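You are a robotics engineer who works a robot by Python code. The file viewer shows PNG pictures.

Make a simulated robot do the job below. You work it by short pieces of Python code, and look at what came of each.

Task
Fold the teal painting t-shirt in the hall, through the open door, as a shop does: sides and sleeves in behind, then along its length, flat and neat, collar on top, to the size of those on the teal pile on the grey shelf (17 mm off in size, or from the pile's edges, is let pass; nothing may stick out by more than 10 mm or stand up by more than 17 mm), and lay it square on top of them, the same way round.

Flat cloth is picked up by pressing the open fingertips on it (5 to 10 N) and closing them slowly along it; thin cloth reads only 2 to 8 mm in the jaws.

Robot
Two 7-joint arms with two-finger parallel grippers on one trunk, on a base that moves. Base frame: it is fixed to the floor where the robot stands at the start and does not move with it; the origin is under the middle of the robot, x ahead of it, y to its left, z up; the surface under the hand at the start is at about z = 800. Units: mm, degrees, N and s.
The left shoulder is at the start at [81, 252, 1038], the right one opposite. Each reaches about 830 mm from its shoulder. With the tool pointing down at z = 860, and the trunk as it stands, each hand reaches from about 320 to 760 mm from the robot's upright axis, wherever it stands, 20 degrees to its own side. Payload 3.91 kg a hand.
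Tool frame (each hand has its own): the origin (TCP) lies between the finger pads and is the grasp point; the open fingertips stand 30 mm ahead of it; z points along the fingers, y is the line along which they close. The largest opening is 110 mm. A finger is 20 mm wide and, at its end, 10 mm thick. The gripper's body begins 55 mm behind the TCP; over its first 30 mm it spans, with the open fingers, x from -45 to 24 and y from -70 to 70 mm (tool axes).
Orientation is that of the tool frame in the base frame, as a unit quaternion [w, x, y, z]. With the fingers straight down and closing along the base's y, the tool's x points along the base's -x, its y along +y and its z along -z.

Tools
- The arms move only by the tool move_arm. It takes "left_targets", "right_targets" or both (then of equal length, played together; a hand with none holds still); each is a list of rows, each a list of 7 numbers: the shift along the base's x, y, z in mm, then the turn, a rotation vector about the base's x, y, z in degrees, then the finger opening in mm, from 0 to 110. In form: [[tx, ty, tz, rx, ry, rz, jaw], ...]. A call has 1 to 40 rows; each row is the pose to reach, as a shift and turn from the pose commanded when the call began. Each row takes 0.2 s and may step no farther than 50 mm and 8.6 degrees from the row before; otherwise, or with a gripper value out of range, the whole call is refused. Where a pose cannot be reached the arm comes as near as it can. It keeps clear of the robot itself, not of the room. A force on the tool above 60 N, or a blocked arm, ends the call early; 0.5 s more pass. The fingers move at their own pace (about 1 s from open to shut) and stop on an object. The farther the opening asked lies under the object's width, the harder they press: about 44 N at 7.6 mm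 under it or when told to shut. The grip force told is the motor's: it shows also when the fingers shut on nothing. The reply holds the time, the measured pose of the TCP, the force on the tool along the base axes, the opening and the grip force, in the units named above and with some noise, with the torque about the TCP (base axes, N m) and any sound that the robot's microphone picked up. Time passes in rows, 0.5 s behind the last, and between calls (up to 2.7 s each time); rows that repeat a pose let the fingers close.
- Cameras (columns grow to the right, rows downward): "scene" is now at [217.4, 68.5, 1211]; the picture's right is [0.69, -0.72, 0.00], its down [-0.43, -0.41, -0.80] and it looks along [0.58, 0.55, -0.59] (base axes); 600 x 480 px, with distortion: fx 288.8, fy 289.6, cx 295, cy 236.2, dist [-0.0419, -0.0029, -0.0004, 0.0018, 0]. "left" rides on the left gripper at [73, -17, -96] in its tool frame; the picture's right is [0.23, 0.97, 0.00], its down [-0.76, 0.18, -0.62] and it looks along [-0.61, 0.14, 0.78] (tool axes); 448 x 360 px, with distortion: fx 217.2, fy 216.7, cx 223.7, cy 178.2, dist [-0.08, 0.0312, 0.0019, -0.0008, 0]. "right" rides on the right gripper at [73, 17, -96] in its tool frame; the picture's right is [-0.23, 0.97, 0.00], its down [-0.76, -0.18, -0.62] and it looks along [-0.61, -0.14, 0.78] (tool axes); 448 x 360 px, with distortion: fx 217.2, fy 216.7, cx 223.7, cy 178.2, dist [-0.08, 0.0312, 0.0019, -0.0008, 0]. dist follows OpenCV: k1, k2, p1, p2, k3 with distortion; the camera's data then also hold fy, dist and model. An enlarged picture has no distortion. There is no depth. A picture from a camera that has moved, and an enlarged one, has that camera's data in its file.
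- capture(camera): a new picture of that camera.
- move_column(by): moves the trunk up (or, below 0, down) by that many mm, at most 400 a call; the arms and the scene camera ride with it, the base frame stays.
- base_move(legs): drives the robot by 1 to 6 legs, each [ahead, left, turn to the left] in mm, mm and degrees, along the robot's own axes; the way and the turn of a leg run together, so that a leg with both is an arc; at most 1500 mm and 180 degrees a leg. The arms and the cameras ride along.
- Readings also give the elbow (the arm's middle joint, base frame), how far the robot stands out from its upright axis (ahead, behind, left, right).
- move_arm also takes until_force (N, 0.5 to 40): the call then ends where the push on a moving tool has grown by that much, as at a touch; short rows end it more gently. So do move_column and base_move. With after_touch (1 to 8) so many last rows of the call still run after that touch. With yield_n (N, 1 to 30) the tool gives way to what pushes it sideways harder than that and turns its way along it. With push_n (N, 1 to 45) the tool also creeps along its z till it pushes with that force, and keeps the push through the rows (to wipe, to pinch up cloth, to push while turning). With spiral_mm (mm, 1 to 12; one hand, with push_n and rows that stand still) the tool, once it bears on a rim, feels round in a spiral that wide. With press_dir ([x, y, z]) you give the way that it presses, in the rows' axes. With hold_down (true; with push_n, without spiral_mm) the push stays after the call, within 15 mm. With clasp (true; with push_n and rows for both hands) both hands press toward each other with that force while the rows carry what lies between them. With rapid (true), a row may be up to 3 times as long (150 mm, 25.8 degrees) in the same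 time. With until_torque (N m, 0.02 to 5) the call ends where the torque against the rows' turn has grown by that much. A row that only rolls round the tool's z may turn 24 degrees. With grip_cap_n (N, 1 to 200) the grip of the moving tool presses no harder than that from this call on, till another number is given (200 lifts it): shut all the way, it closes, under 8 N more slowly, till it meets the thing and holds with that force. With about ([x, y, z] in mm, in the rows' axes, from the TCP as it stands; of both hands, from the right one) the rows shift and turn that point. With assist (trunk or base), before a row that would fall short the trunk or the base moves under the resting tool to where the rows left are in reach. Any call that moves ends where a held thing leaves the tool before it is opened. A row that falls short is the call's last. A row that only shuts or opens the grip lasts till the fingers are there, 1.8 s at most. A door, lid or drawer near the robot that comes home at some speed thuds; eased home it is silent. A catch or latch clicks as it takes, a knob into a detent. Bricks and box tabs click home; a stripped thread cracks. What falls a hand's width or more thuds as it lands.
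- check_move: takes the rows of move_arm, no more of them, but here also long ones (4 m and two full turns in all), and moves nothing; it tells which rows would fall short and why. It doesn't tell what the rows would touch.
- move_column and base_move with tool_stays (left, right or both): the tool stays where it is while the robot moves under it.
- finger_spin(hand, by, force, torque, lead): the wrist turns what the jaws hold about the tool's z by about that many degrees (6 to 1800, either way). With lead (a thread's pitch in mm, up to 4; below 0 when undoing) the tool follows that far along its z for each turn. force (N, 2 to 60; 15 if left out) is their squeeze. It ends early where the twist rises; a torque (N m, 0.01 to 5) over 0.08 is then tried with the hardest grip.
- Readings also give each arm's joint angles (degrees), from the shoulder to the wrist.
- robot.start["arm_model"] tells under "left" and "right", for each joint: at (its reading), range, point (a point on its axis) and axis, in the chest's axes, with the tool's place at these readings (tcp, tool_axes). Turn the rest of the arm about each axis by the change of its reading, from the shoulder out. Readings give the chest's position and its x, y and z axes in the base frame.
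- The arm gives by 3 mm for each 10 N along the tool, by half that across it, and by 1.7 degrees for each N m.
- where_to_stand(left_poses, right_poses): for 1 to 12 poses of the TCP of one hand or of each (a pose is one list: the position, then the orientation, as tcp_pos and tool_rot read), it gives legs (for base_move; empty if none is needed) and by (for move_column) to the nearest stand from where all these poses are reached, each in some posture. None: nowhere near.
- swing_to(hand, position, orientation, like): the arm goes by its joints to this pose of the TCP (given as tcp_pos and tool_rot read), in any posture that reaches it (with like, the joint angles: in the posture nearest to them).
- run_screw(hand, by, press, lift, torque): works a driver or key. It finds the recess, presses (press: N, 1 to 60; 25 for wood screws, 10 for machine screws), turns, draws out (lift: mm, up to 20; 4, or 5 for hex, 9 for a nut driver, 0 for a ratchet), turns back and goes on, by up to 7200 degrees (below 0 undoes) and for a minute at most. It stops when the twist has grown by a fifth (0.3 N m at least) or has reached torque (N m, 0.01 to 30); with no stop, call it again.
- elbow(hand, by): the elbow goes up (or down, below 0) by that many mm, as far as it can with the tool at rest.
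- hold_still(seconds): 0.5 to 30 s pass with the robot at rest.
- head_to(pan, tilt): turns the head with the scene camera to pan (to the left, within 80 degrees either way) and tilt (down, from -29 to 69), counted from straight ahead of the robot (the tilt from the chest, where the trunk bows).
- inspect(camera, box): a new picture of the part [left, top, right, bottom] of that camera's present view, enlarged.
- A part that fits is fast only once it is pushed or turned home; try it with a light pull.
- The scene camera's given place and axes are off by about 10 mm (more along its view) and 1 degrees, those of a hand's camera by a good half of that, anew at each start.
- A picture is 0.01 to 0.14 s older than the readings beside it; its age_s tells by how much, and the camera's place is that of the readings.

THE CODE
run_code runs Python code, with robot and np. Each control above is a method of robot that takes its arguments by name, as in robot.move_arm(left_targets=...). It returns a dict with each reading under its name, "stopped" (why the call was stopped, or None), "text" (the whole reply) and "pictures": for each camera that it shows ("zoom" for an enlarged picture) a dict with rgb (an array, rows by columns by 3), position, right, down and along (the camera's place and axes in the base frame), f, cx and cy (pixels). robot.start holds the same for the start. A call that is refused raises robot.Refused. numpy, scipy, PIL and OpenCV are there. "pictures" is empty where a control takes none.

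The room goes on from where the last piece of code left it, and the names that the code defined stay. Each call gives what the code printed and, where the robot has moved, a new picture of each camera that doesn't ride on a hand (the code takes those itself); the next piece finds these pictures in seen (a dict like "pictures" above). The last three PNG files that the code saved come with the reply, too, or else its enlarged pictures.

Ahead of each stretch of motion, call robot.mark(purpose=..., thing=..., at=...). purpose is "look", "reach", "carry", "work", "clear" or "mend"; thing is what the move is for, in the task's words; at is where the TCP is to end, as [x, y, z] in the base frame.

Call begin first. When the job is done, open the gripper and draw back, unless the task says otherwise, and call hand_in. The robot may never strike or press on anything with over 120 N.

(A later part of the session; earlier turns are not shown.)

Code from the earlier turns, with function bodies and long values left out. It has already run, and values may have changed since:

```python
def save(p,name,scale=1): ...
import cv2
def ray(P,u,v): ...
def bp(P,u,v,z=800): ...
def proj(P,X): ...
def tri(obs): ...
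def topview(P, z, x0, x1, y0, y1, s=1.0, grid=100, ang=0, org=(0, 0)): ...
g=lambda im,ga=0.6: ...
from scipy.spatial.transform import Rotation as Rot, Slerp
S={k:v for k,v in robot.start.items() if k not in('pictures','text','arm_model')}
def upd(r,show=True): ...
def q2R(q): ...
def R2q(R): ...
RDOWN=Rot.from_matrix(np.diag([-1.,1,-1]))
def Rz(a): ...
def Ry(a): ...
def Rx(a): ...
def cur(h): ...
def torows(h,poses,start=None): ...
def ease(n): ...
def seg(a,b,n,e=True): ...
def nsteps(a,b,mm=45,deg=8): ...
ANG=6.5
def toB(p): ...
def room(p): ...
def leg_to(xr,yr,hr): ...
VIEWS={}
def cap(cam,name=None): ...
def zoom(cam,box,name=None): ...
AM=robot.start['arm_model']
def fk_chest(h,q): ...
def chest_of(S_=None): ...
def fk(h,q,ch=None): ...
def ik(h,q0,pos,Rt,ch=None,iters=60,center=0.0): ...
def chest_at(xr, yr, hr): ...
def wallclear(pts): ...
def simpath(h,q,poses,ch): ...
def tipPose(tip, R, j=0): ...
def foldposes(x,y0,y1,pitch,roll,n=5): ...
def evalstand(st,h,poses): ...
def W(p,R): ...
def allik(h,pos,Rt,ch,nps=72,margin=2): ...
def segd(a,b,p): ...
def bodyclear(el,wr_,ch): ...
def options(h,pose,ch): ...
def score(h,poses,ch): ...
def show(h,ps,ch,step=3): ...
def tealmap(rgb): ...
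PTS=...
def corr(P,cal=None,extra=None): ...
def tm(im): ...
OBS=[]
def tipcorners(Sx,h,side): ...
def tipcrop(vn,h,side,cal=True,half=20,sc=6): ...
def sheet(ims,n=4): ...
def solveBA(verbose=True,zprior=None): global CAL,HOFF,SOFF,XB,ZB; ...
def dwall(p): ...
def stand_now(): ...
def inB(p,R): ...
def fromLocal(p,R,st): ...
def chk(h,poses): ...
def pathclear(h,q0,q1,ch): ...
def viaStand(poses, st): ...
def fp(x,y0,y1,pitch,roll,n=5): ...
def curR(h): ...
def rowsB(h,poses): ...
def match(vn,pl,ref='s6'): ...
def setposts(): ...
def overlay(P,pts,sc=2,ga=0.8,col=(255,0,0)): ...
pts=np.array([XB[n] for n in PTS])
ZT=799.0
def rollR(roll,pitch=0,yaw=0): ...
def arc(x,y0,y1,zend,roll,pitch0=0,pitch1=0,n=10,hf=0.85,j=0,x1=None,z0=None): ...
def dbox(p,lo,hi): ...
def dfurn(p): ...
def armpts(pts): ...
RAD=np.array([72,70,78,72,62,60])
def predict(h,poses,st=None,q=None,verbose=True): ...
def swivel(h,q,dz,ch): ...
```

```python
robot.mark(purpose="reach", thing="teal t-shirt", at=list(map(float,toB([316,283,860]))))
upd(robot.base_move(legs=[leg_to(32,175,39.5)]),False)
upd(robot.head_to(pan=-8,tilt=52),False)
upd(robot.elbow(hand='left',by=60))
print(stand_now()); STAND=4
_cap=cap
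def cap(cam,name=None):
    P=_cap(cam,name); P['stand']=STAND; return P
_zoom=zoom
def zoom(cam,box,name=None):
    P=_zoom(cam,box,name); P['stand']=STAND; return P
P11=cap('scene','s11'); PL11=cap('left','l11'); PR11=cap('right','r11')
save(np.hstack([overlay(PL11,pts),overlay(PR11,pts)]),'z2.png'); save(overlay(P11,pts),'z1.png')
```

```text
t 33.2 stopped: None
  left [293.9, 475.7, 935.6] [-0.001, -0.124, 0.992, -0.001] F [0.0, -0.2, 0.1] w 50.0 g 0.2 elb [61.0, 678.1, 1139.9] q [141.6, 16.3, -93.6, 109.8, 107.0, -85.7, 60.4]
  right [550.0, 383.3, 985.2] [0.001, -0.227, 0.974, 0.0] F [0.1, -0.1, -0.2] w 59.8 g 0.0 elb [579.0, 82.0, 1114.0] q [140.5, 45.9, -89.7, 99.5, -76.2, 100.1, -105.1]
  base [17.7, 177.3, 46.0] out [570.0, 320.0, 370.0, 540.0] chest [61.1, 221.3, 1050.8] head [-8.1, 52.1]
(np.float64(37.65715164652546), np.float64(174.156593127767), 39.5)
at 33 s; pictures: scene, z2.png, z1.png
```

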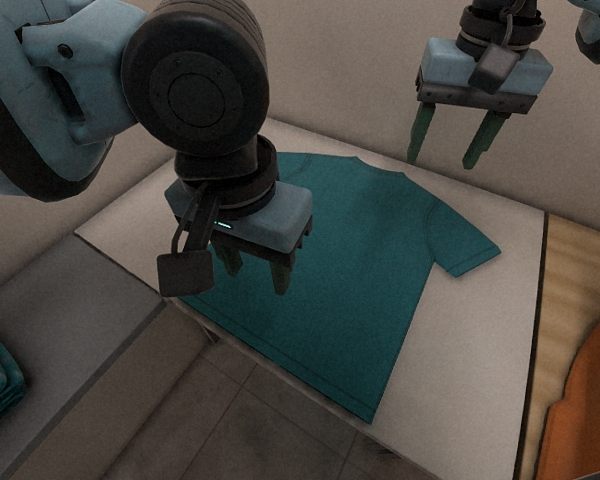

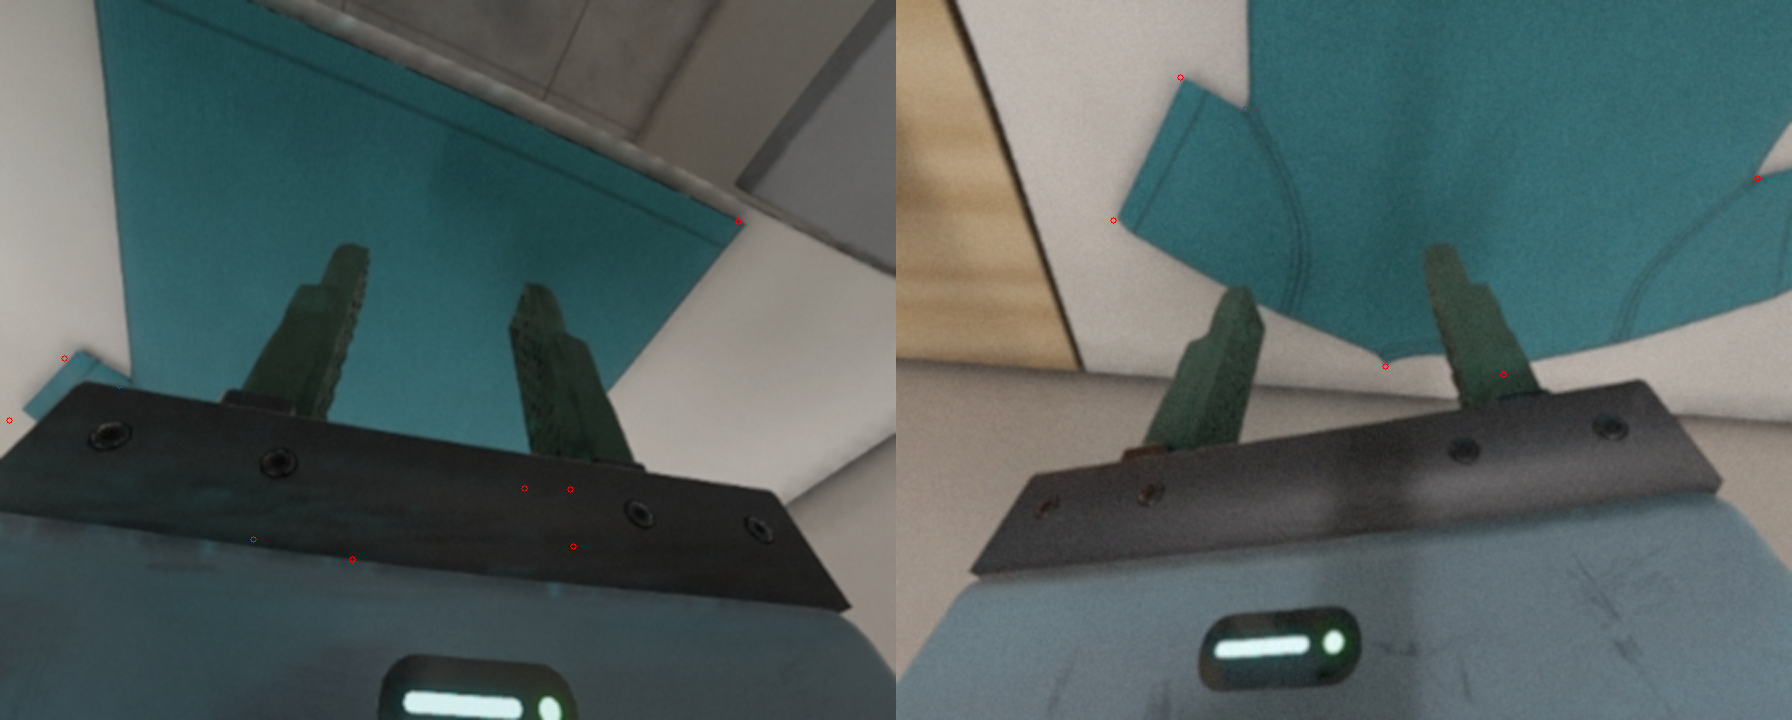

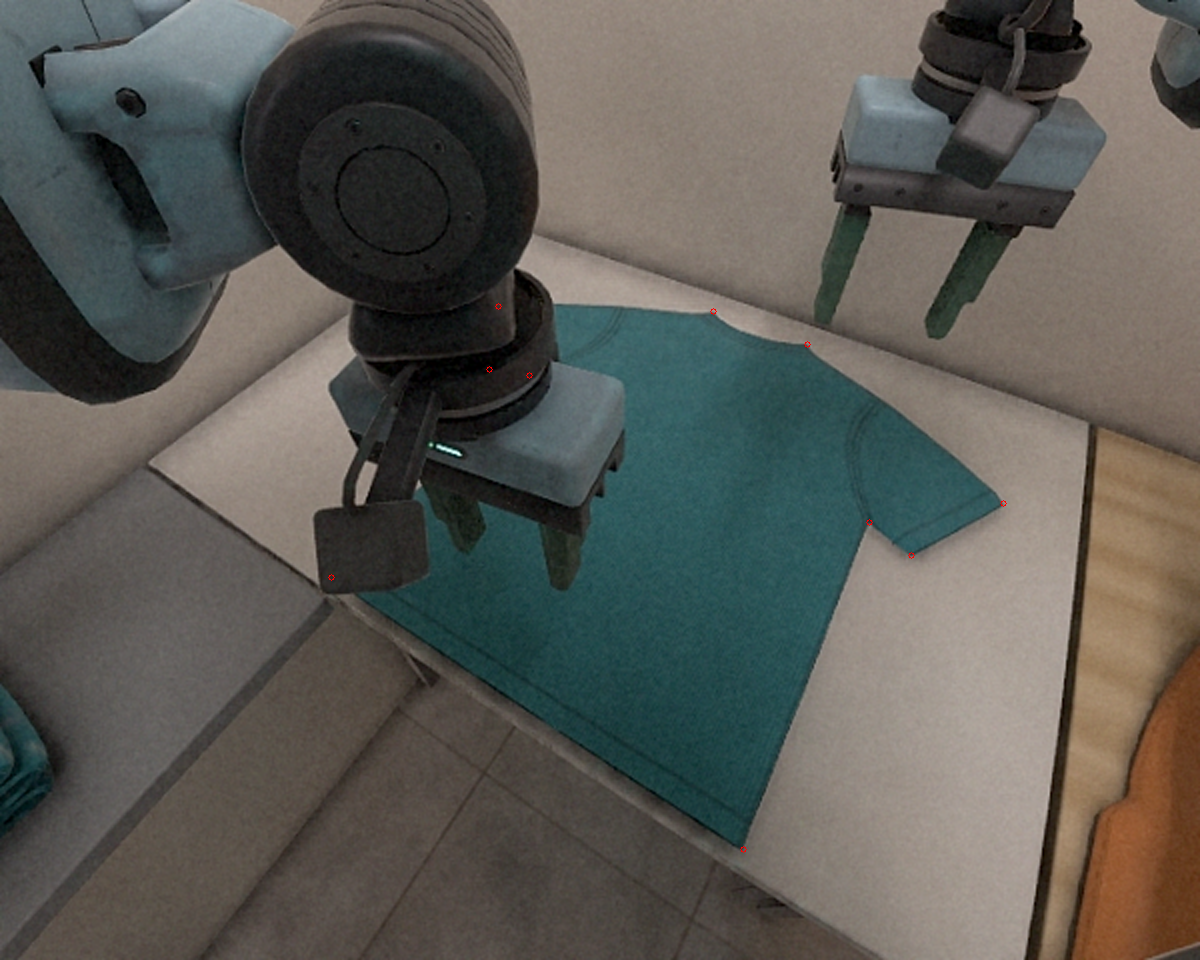

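```python
def smooth(way,n):
    # flowing path through waypoints (pos,R,jaw): centripetal-like cubic spline, eased
    from scipy.interpolate import PchipInterpolator
    P_=np.array([w[0] for w in way]); ang=[0]+[np.degrees((b[1]*a[1].inv()).magnitude()) for a,b in zip(way,way[1:])]
    d=np.r_[0,np.maximum(np.linalg.norm(np.diff(P_,axis=0),axis=1),1e-3)]; s=np.cumsum(np.maximum(d,5*np.array(ang))); s/=s[-1]
    f=PchipInterpolator(s,P_); sl=Slerp(s,Rot.concatenate([w[1] for w in way])); J=[w[2] for w in way]
    return [(f(t),sl(min(t,1.)),float(np.interp(t,s,J))) for t in ease(n)]
def go(L=None,R=None,check=True,show=True,start=None,**kw):
    a={}
    for h,ps in(('left',L),('right',R)):
        if ps is not None:
            st_=None if not start or h not in start else (toB(start[h][0]),Rz(ANG)*start[h][1])
            a[h+'_targets']=torows(h,[(toB(p),Rz(ANG)*Rr_,j) for p,Rr_,j in ps],st_)
    if check:
        t=robot.check_move(**a)['text']
        ok=all(predict(h,ps)[1]>15 for h,ps in(('left',L),('right',R)) if ps is not None)
        if 'every row' not in t or not ok: print(t); raise RuntimeError('not clear')
    r=robot.move_arm(**a,**kw)
    for c_,P in r.get('pictures',{}).items(): pass
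    return upd(r,show)
def tip(h):
    p,R,_=curR(h); return p+R.apply([0,0,30])
def mark(purpose,thing,p): robot.mark(purpose=purpose,thing=thing,at=[round(float(v),1) for v in toB(p)])
OP=32
Lg=tipPose([316,281,813],RDOWN,OP); Rg=tipPose([620,203,813],RDOWN,OP)
L=smooth([curR('left'),tipPose([318,290,840],RDOWN,OP),Lg],8); Rr=smooth([curR('right'),tipPose([619,210,845],RDOWN,OP),Rg],8)
mark('reach','teal t-shirt: hem corner and right sleeve',Lg[0])
go(L,Rr)
def fingerview(h,name,box=(120,70,330,230)):
    P=zoom(h,box,name); Pc=corr(P); im=g(P['rgb'],0.7).copy(); im=cv2.resize(im,None,fx=2,fy=2,interpolation=cv2.INTER_CUBIC)
    for sd in(1,-1):
        c=tipcorners(S,h,sd); cv2.polylines(im,[np.int32((proj(Pc,c)+.5)*2)],True,(255,0,0),1)
        c[:,2]=ZT+1; cv2.polylines(im,[np.int32((proj(Pc,c)+.5)*2)],True,(255,255,0),1)
    return im
save(np.hstack([fingerview('left','l12'),fingerview('right','r12')]),'z1.png')
save(np.hstack([topview(corr(VIEWS['l12']),800,280,370,230,330,6,10,ANG),topview(corr(VIEWS['r12']),800,570,660,150,250,6,10,ANG)]),'z2.png')
```

```text
left err 0.0 wall 100 furn 156 jm 16 q [137.  -7. -99. 113.  98. -75.  79.] elbow [ 229.  567. 1109.]
  right err 0.0 wall 104 furn 149 jm 15 q [129.  68. -98. 114. -89.  87. -94.] elbow [ 567. -101. 1051.]
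t 35.3 stopped: None
  left [281.7, 314.0, 843.1] [0.0, -0.056, 0.998, 0.0] F [0.0, -0.3, 0.4] w 33.2 g 0.0 elb [162.9, 588.9, 1108.9] q [136.5, -7.2, -99.3, 113.4, 97.8, -75.1, 78.7]
  right [593.2, 271.7, 842.9] [-0.001, -0.056, 0.998, 0.001] F [0.1, 0.0, -0.2] w 32.9 g 0.0 elb [573.9, -36.0, 1049.0] q [128.1, 67.7, -96.7, 113.7, -89.3, 86.9, -94.4]
  base [17.7, 177.3, 46.0] out [520.0, 320.0, 310.0, 620.0] chest [60.9, 221.2, 1050.7] head [-8.1, 52.1]
  >> left joints allow a turn about the tool's z of: [250.0, -90.0]
  >> right joints allow a turn about the tool's z of: [260.0, -70.0]
at 35 s; pictures: scene, z1.png, z2.png
```

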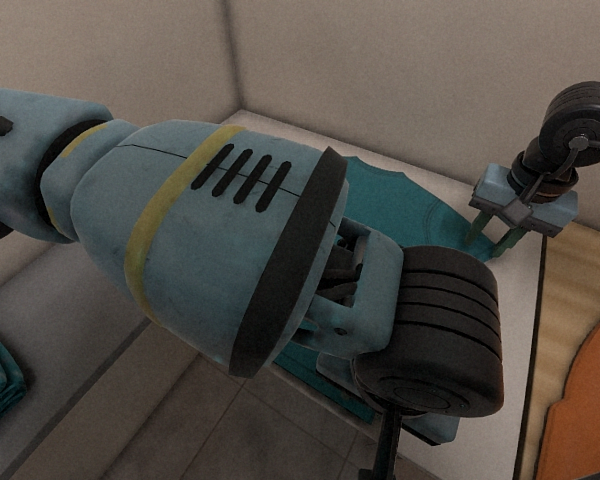

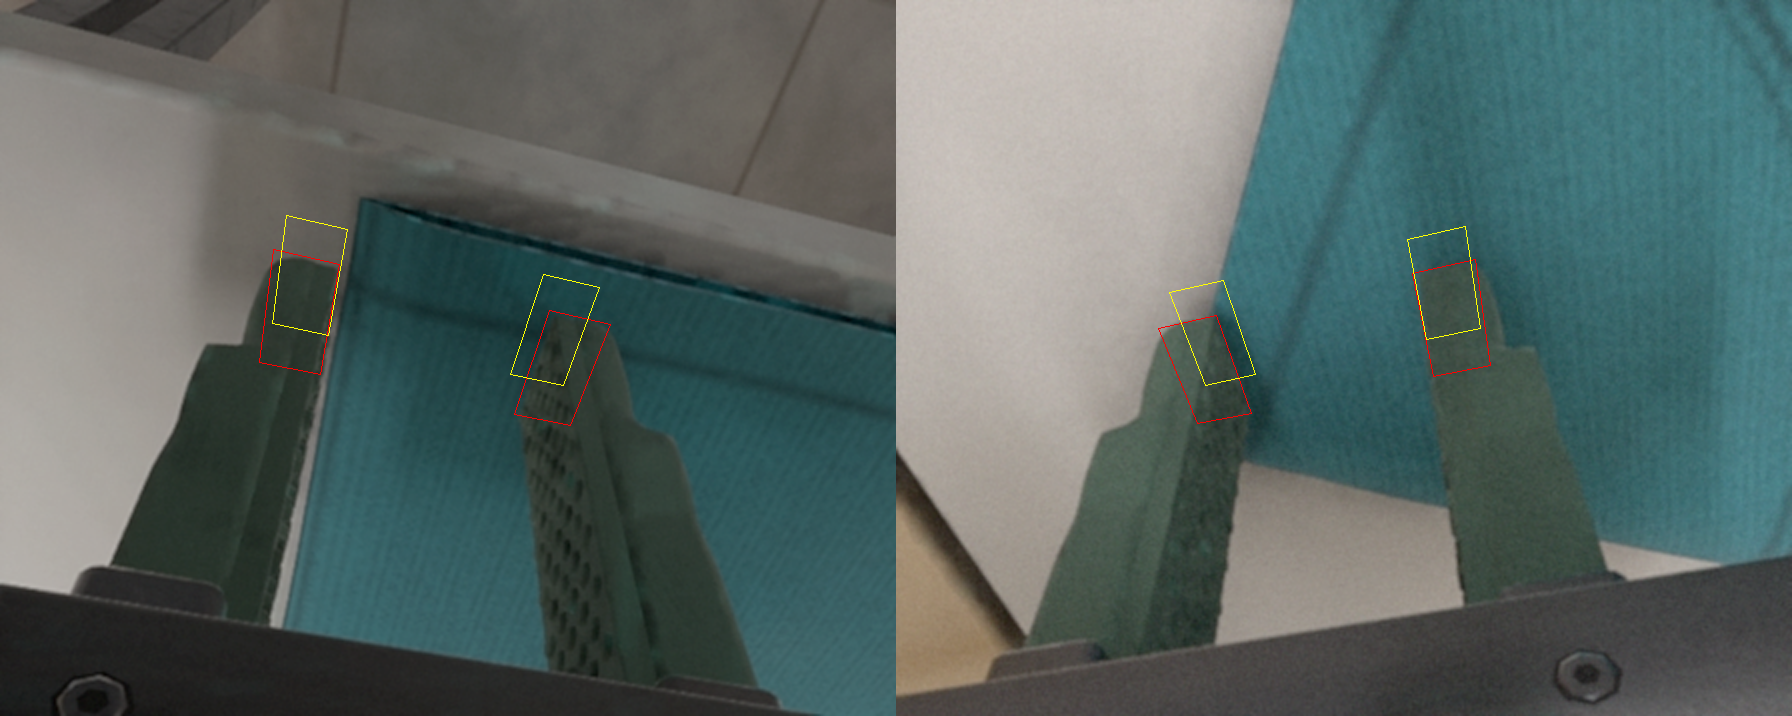

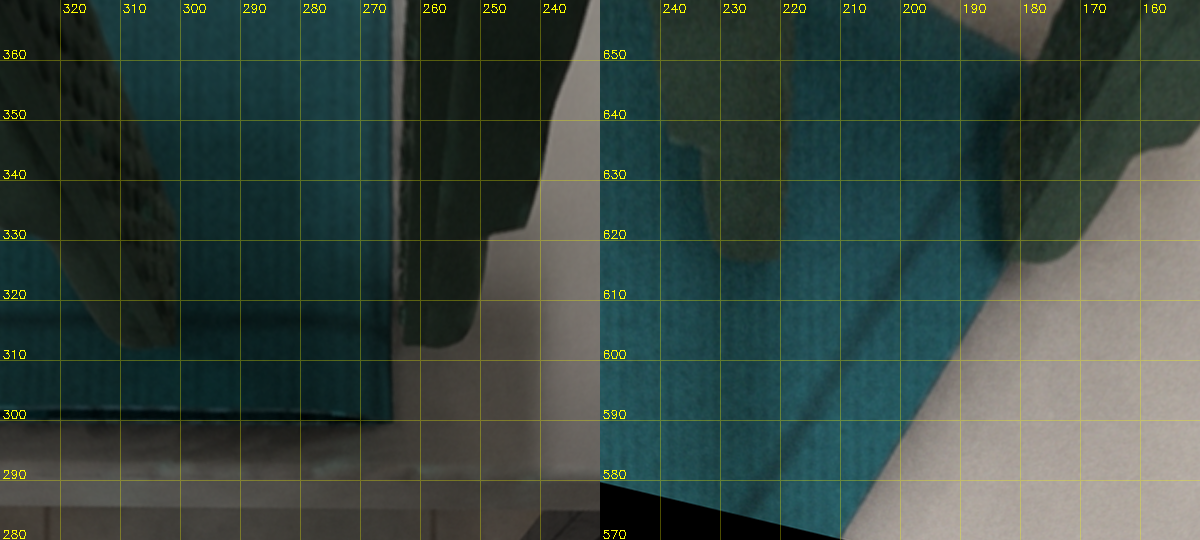

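```python
L=[tipPose([316,288,813],RDOWN,OP)]*7; Rr=[tipPose([620,206,813],RDOWN,OP)]*7
mark('reach','teal t-shirt: hem corner and right sleeve',[316,288,829])
r=go(L,Rr,push_n=7)
print(tip('left'),tip('right'))
save(np.hstack([fingerview('left','l13'),fingerview('right','r13')]),'z1.png')
```

```text
left err 0.1 wall 184 furn 156 jm 17 q [137.  -6. -99. 114.  98. -75.  78.] elbow [ 225.  573. 1108.]
  right err 0.0 wall 104 furn 148 jm 28 q [128.  67. -97. 113. -89.  87. -94.] elbow [ 568.  -98. 1049.]
t 36.9 stopped: None
  left [281.4, 322.3, 831.0] [0.001, -0.056, 0.998, 0.002] F [0.2, 0.3, 8.2] w 30.1 g 0.7 elb [161.1, 594.2, 1101.0] q [135.3, -6.3, -100.9, 113.7, 96.0, -74.4, 78.3]
  right [592.2, 275.3, 830.8] [0.0, -0.057, 0.998, 0.0] F [0.3, 0.1, 6.9] w 31.8 g 0.0 elb [576.1, -32.0, 1044.1] q [126.5, 66.9, -97.0, 113.3, -90.6, 85.6, -94.0]
  base [17.7, 177.3, 46.0] out [530.0, 320.0, 310.0, 620.0] chest [60.3, 221.0, 1050.9] head [-8.1, 52.1]
  >> left joints allow a turn about the tool's z of: [250.0, -90.0]
  >> right joints allow a turn about the tool's z of: [260.0, -70.0]
[316.1 288.5 801. ] [619.6 206.5 800.8]
at 37 s; pictures: scene, z1.png
```

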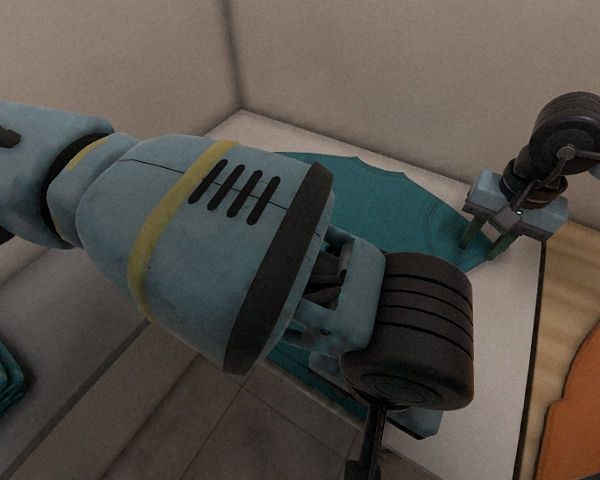

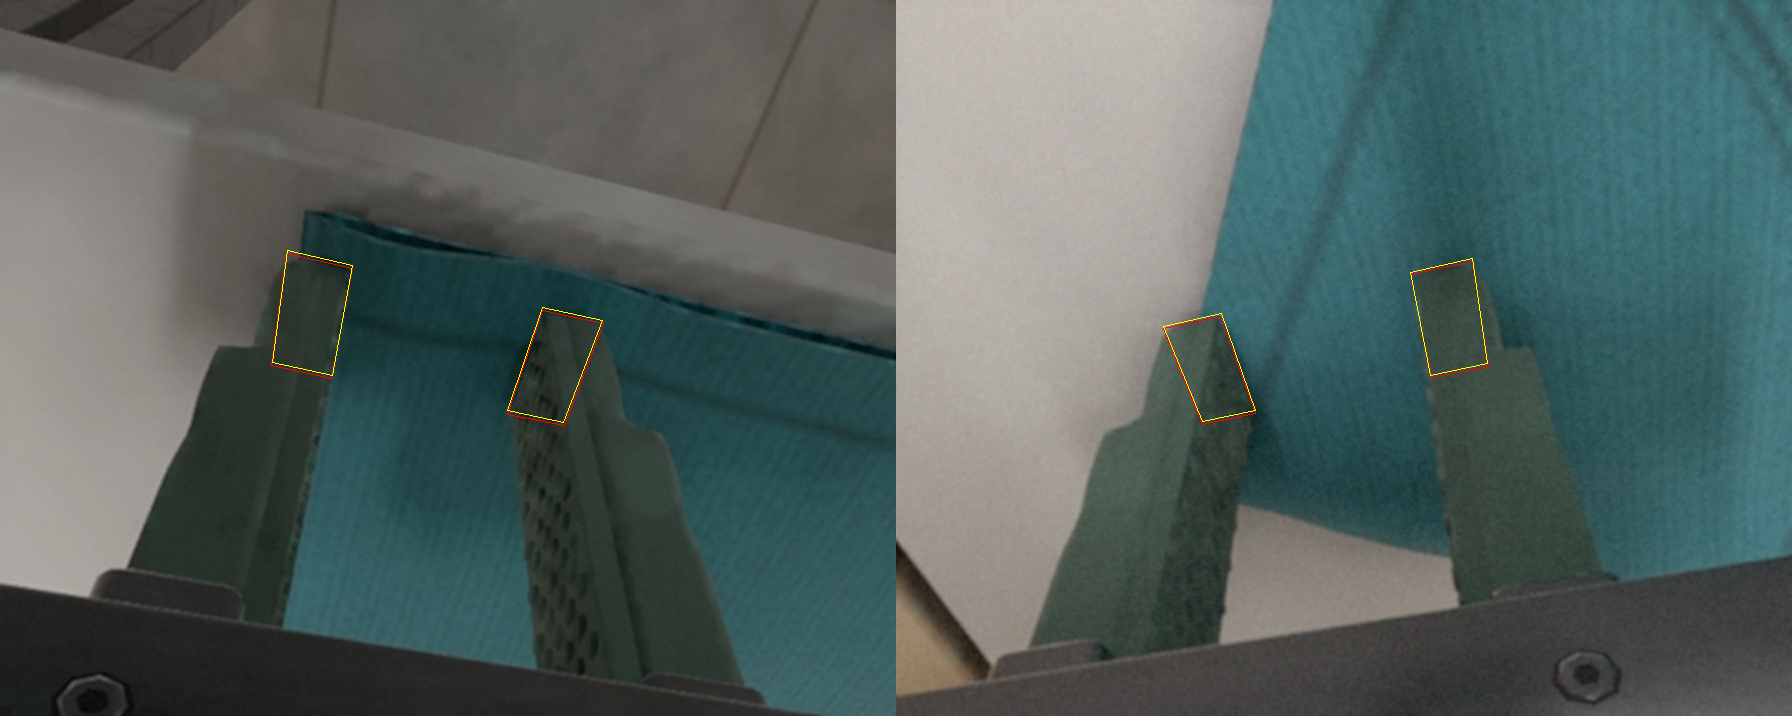

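```python
def closeposes(h,dirv,final=5,n=7,hold=3,frac=1.0):
    p,R,w=curR(h); js=[w*(1-(i+1)/n) for i in range(n)]+[0]*hold
    return [(p+np.array(dirv,float)*frac*(w-max(j,final))/2,R,max(j,0)) for j in js]
mark('work','teal t-shirt: pinch up the right edge',[316,300,831])
r=go(closeposes('left',[0,1,0]),closeposes('right',[0,1,0]),push_n=7)
print(tip('left'),tip('right'))
save(np.hstack([fingerview('left','l14'),fingerview('right','r14')]),'z1.png')
```

```text
left err 0.0 wall 174 furn 144 jm 17 q [ 135.   -4. -101.  115.   96.  -74.   77.] elbow [ 221.  583. 1102.]
  right err 0.0 wall 104 furn 140 jm 29 q [126.  65. -97. 112. -90.  86. -93.] elbow [ 573.  -84. 1045.]
t 43.9 stopped: None
  left [280.3, 333.7, 830.9] [0.004, -0.055, 0.998, 0.0] F [1.1, -1.3, 7.1] w 3.5 g 43.9 elb [153.9, 604.0, 1101.1] q [135.2, -4.1, -101.2, 114.8, 95.3, -74.1, 77.3]
  right [591.2, 287.5, 830.8] [0.001, -0.055, 0.998, 0.003] F [-0.5, -1.0, 8.2] w 4.9 g 8.0 elb [578.9, -20.0, 1044.0] q [126.0, 64.9, -96.4, 112.0, -90.7, 85.5, -93.1]
  base [17.7, 177.2, 46.0] out [530.0, 320.0, 310.0, 610.0] chest [60.3, 220.8, 1050.9] head [-8.1, 52.1]
  >> left joints allow a turn about the tool's z of: [250.0, -90.0]
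  >> right joints allow a turn about the tool's z of: [260.0, -80.0]
[316.5 299.8 800.9] [620.  218.9 800.8]
at 44 s; pictures: scene, z1.png
```

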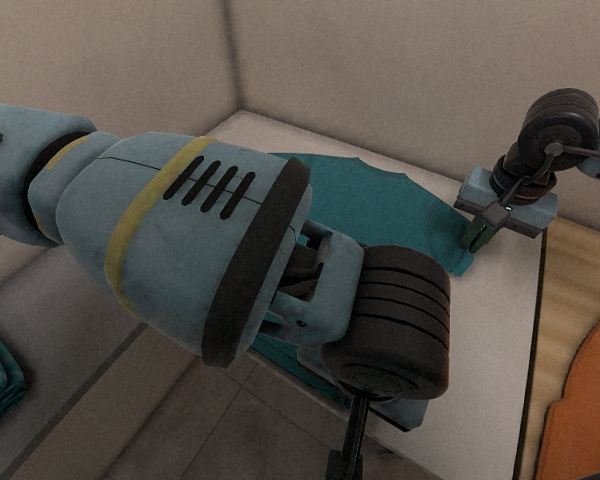

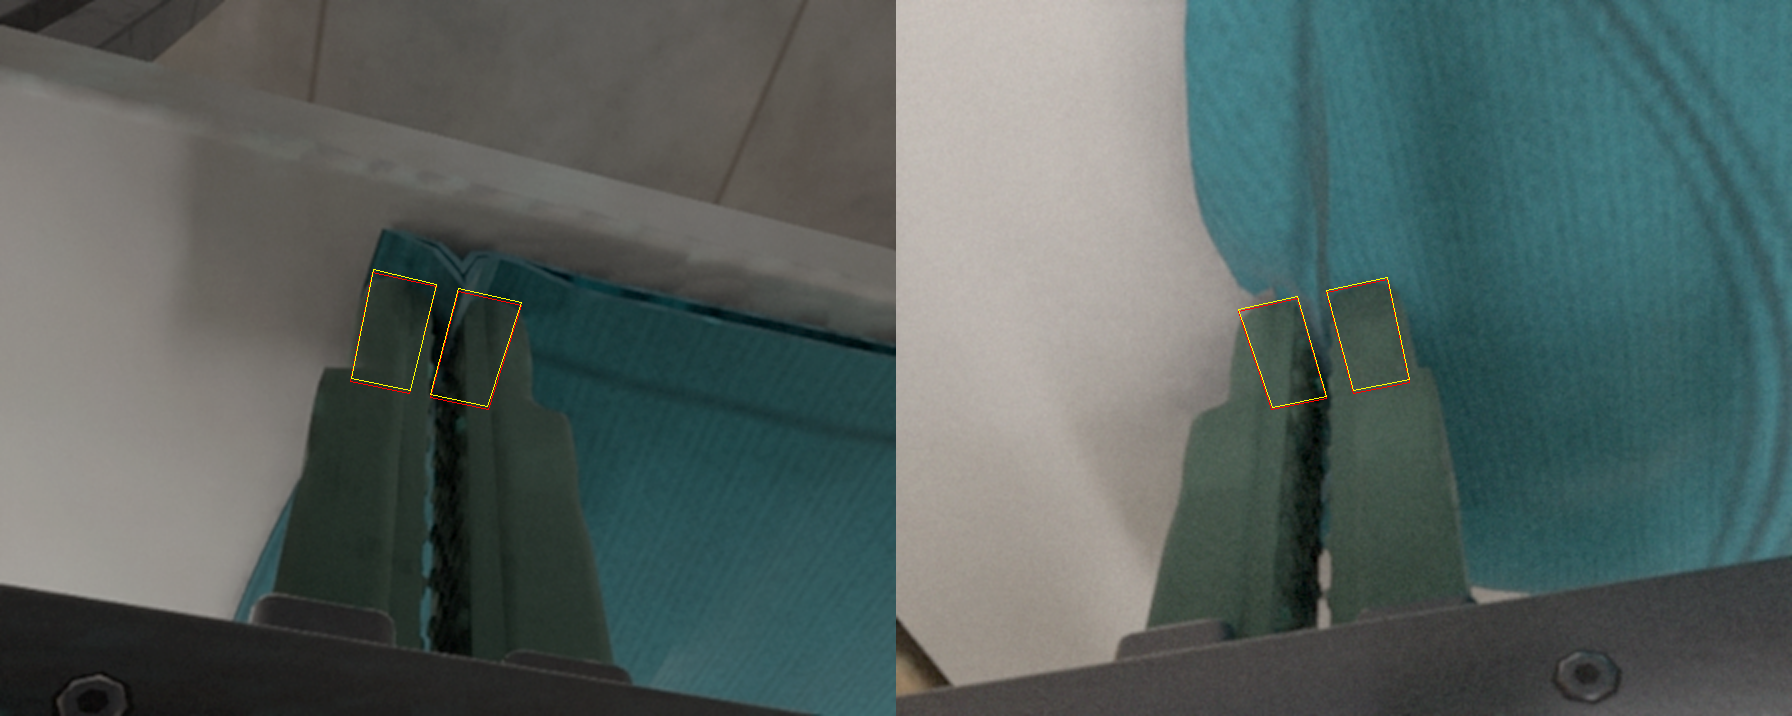

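```python
tl,tr=tip('left'),tip('right')
L=arc(316,tl[1],373,814,35,0,0,n=18,hf=0.8,z0=803)[1:]; Rr=arc(620,tr[1],444,817,35,0,18,n=18,hf=0.82,z0=803)[1:]
# leave the table straight up first
L=[(curR('left')[0]+[0,0,5],RDOWN,0)]+[(p+[0,0,4*(1-i/17)],R,j) for i,(p,R,j) in enumerate(L)]
Rr=[(curR('right')[0]+[0,0,5],RDOWN,0)]+[(p+[0,0,4*(1-i/17)],R,j) for i,(p,R,j) in enumerate(Rr)]
mark('work','teal t-shirt: fold the right side and sleeve in',Rr[-1][0])
r=go(L,Rr)
print(tip('left'),tip('right'))
PL=cap('left','l15'); PR=cap('right','r15'); PS=cap('scene','s15')
save(np.hstack([g(PL['rgb'],.7),g(PR['rgb'],.7)]),'z1.png',2); save(g(PS['rgb'],.7),'z2.png',2)
```

```text
left err 0.1 wall 45 furn 75 jm 19 q [118.  28. -92. 116. 108. -63.  43.] elbow [  92.  712. 1007.]
  right err 0.2 wall 104 furn 112 jm 4 q [ 126.   -1. -109.   46.  -98.  110. -103.] elbow [ 494.  266. 1044.]
t 48.1 stopped: None
  left [270.1, 424.9, 836.5] [0.013, -0.053, 0.952, -0.3] F [-0.6, -0.2, 0.9] w 3.1 g 44.2 elb [12.2, 717.1, 1006.0] q [117.5, 27.5, -92.0, 115.7, 108.6, -63.0, 42.1]
  right [554.4, 527.9, 837.1] [0.164, -0.1, 0.937, -0.292] F [0.1, 2.7, 0.6] w 4.2 g 4.8 elb [450.8, 328.0, 1059.1] q [129.5, -3.3, -120.6, 44.8, -86.0, 105.2, -103.3]
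  base [17.7, 177.3, 46.0] out [710.0, 320.0, 440.0, 320.0] chest [60.9, 221.3, 1051.0] head [-8.1, 52.1]
  >> left joints allow a turn about the tool's z of: [220.0, -170.0]
  >> right joints allow a turn about the tool's z of: [270.0, -60.0]
[316.2 374.4 811.9] [619.7 445.2 813.8]
at 48 s; pictures: scene, z1.png, z2.png
```

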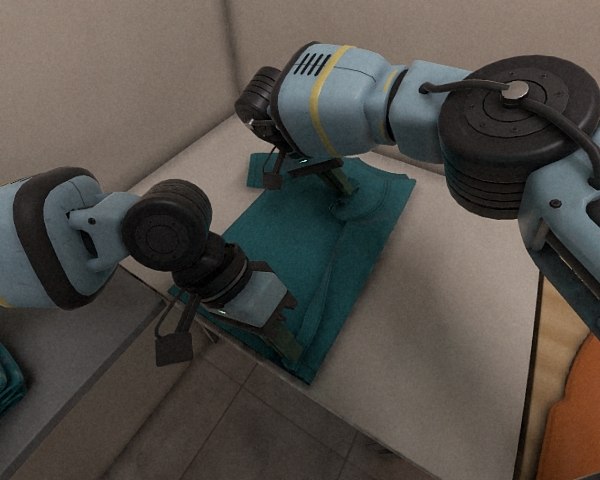

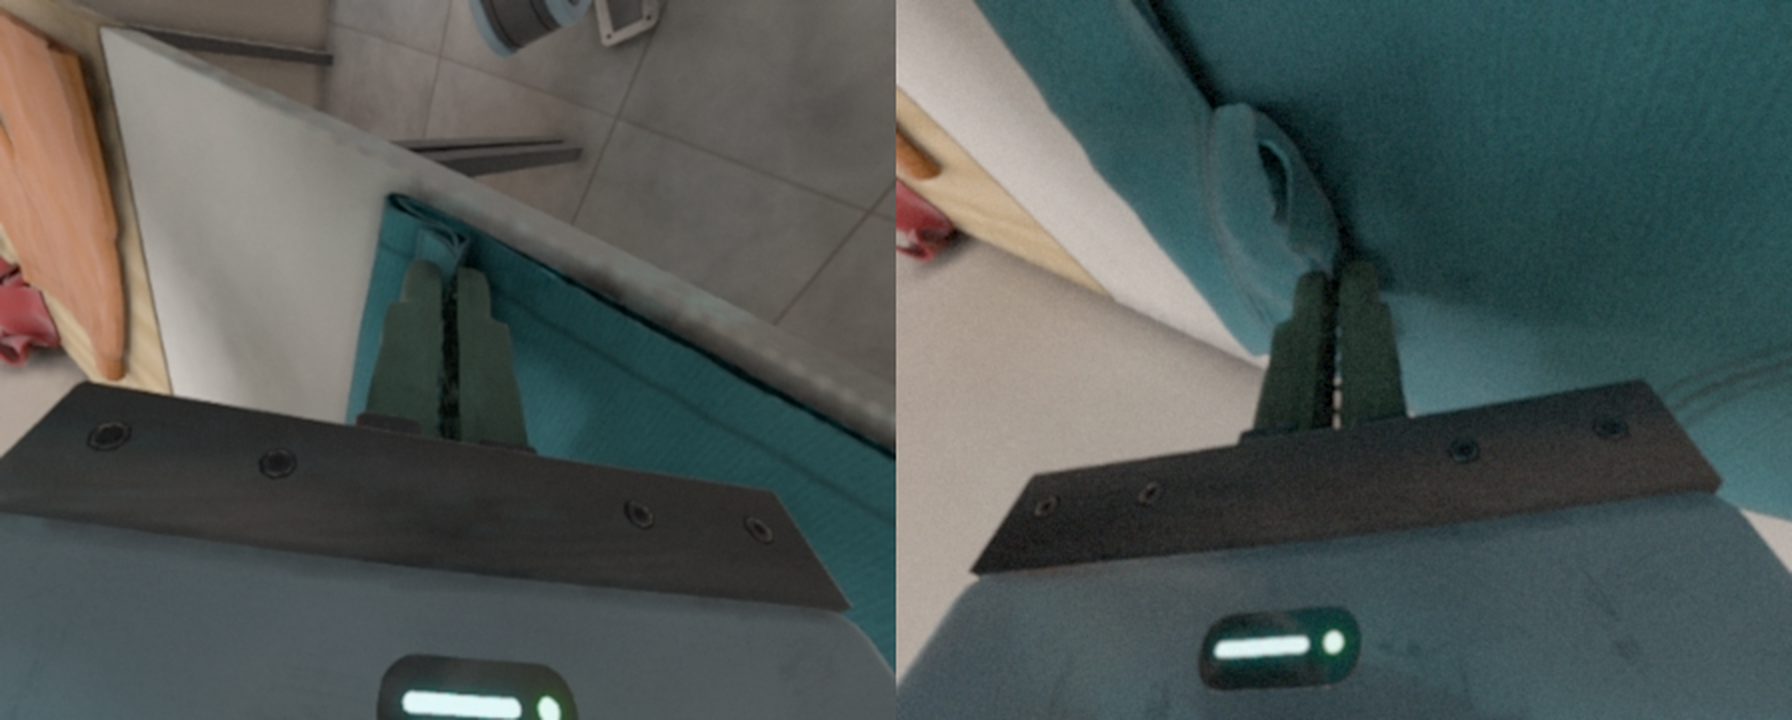

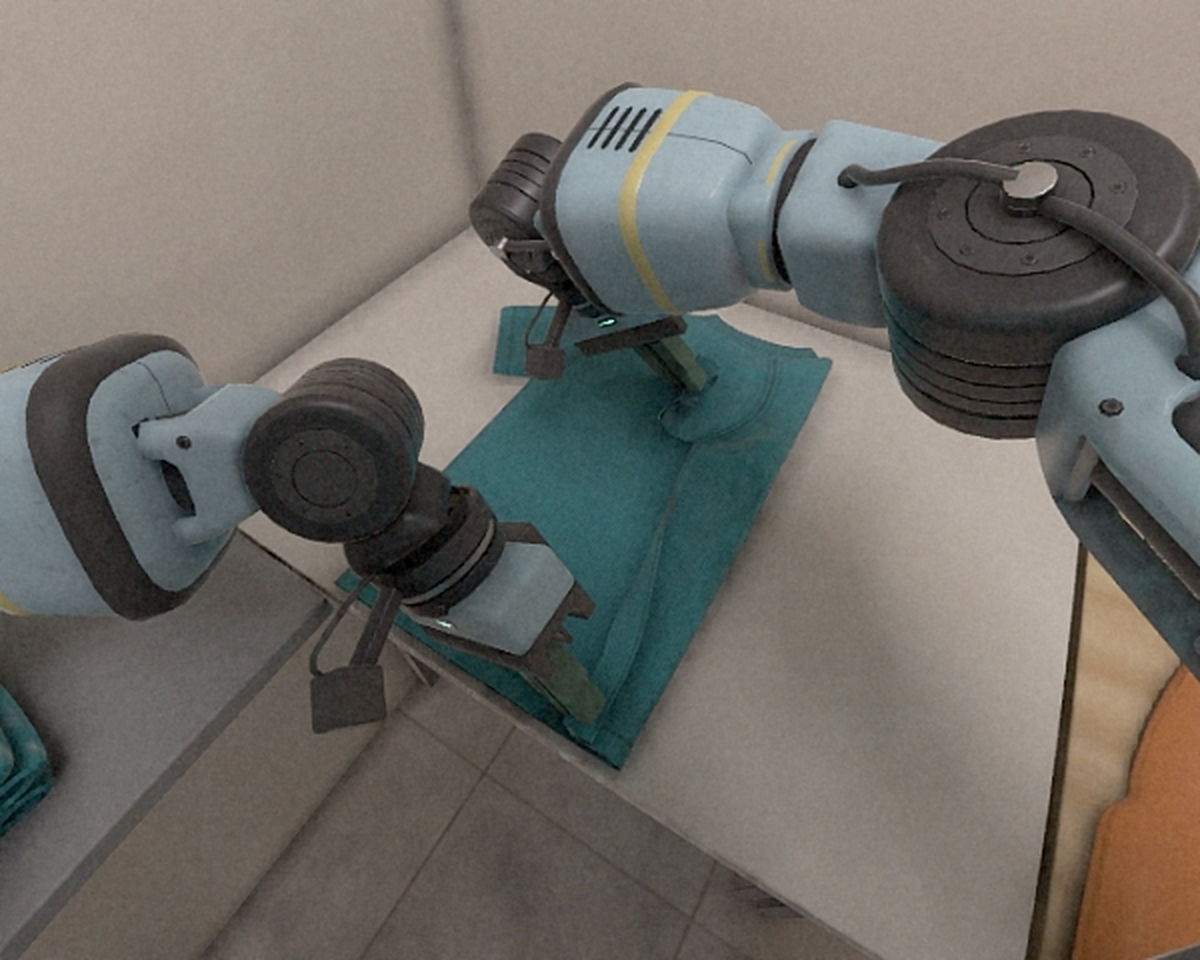

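```python
def top(P,z=804,box=(270,790,230,730),s=1.8,grid=20,ga=0.7):
    Q=dict(corr(P)); Q['rgb']=g(P['rgb'],ga); return topview(Q,z,*box,s,grid,ANG)
Z=zoom('scene',[240,140,440,400],'s15z'); save(top(Z),'z1.png'); 
Z=zoom('scene',[255,300,355,395]); Z2=zoom('scene',[310,150,430,240]); save(np.vstack([g(Z['rgb'],.6),g(Z2['rgb'],.6)]) if Z['rgb'].shape[1]==Z2['rgb'].shape[1] else g(Z['rgb'],.6),'z2.png',1.2)
```

```text
at 48 s; pictures: z1.png, z2.png
```

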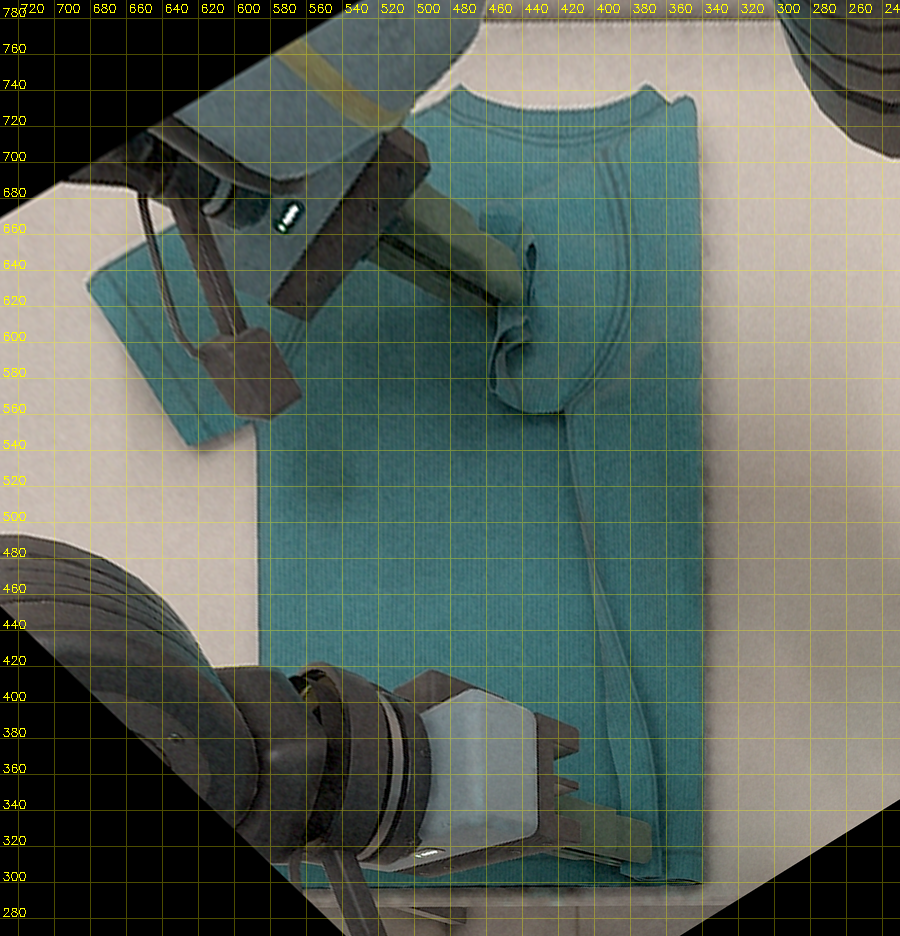

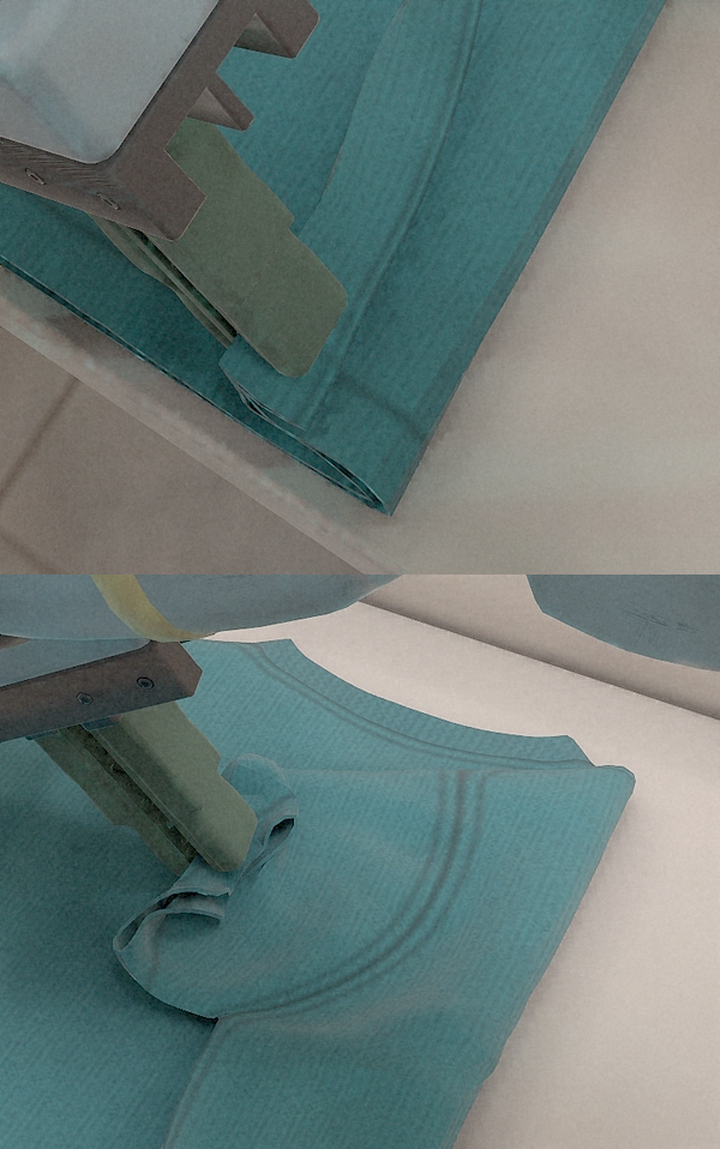

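```python
def releaseposes(h,sgn,opento=24,sweep=45,up=(0,25,90),Rend=None,jend=32):
    p,R,w=curR(h); ax=R.apply([0,1,0]); ax=ax*np.sign(ax[2]) if abs(ax[2])>0.05 else ax*0
    out=[]
    for j in(10,17,opento,opento): out.append((p+ax*(j-w)/2*0.9,R,j))
    p1=out[-1][0]; d=np.array([0,sgn,0.])
    for s_,z_ in((0.2,0),(0.45,0),(0.72,0),(1,2)): out.append((p1+d*sweep*s_+[0,0,z_],R,opento))
    return out
L=releaseposes('left',1,sweep=38); Rr=releaseposes('right',1,sweep=42)
L+=smooth([L[-1],tipPose([316,418,850],rollR(-25),32),tipPose([320,450,900],rollR(-8),32)],5)
Rr+=smooth([Rr[-1],tipPose([612,485,860],rollR(-28,18),32),tipPose([600,500,915],rollR(-12,15),32)],5)
mark('clear','teal t-shirt',Rr[-1][0])
r=go(L,Rr)
PL=cap('left','l16'); PR=cap('right','r16'); PS=cap('scene','s16')
save(np.hstack([g(PL['rgb'],.7),g(PR['rgb'],.7)]),'z1.png',2); Z=zoom('scene',[230,140,440,400],'s16z'); save(top(Z,802),'z2.png')
```

```text
left err 0.2 wall 36 furn 75 jm 28 q [138.  25. -91. 115. 109. -83.  50.] elbow [ 101.  699. 1117.]
  right err 37.1 wall 167 furn 109 jm 1 q [ 133.  -22. -146.    3.  -51.  104. -121.] elbow [ 402.  330. 1065.]
right hand would fall short: row 8 (row 8: the arm would meet the robot's body; short by 5.0 mm and 0.0 degrees; another posture of the arm reaches the last pose; with assist the robot looks for a place from which the rows are in reach)
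Traceback (most recent call last):
  File "code41", line 13, in <module>
    r=go(L,Rr)
  File "code36", line 18, in go
    if 'every row' not in t or not ok: print(t); raise RuntimeError('not clear')
                                                 ^^^^^^^^^^^^^^^^^^^^^^^^^^^^^^^
RuntimeError: not clear
at 48 s; pictures: scene
```

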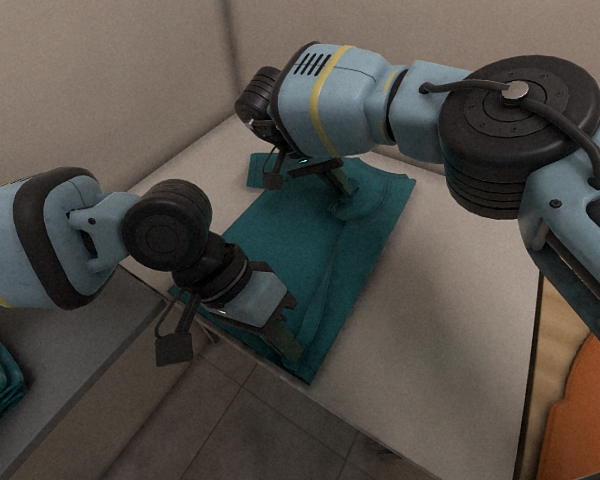

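```python
def lowcorner(R,w): return min(R.apply([a,b,0])[2] for a in(-10,10) for b in(-(w/2+10),w/2+10))
def release(h,sgn,roll0,roll1,pitch,sweep,opento=22):
    p,R,w=curR(h); t0=tip(h); zl=t0[2]+lowcorner(R,w); out=[]
    for j,s_ in((10,0),(16,0),(opento,0),(opento,0.12),(opento,0.35),(opento,0.6),(opento,0.82),(opento,1)):
        Rn=rollR(-sgn*(roll0+(roll1-roll0)*s_),pitch)
        out.append(tipPose([t0[0],t0[1]+sgn*sweep*s_,zl-lowcorner(Rn,j)+0.5],Rn,j))
    return out
L=release('left',1,35,20,0,45); Rr=release('right',1,35,16,18,52)
L+=smooth([L[-1],tipPose([316,432,845],rollR(-14),32),tipPose([322,460,900],rollR(-4),32)],5)
Rr+=smooth([Rr[-1],tipPose([612,505,855],rollR(-10,18),32),tipPose([595,510,915],rollR(-2,15),32)],5)
mark('clear','teal t-shirt',Rr[-1][0])
r=go(L,Rr)
PL=cap('left','l16'); PR=cap('right','r16'); PS=cap('scene','s16')
save(np.hstack([g(PL['rgb'],.7),g(PR['rgb'],.7)]),'z1.png',2); Z=zoom('scene',[230,140,440,400],'s16z'); save(top(Z,802),'z2.png')
```

```text
left err 0.2 wall 44 furn 76 jm 27 q [140.  24. -93. 115. 107. -84.  50.] elbow [ 104.  694. 1126.]
  right err 0.2 wall 172 furn 110 jm 10 q [ 142.   10. -107.   66.  -83.   88.  -87.] elbow [ 523.  209. 1139.]
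t 51.2 stopped: None
  left [267.1, 495.4, 929.7] [0.005, -0.057, 0.998, -0.036] F [0.0, -0.2, 0.1] w 32.2 g 0.0 elb [24.0, 701.9, 1124.9] q [139.5, 24.0, -92.5, 115.0, 107.2, -84.1, 50.7]
  right [525.5, 574.1, 943.9] [0.133, -0.058, 0.989, -0.01] F [0.3, 0.4, -0.7] w 31.5 g 0.2 elb [495.9, 266.9, 1136.9] q [142.1, 10.1, -106.3, 66.5, -83.2, 88.8, -87.0]
  base [17.6, 177.2, 46.0] out [680.0, 320.0, 420.0, 360.0] chest [60.9, 221.4, 1050.5] head [-8.1, 52.1]
  >> left joints allow a turn about the tool's z of: [220.0, -130.0]
  >> right joints allow a turn about the tool's z of: [260.0, -80.0]
at 51 s; pictures: scene, z1.png, z2.png
```

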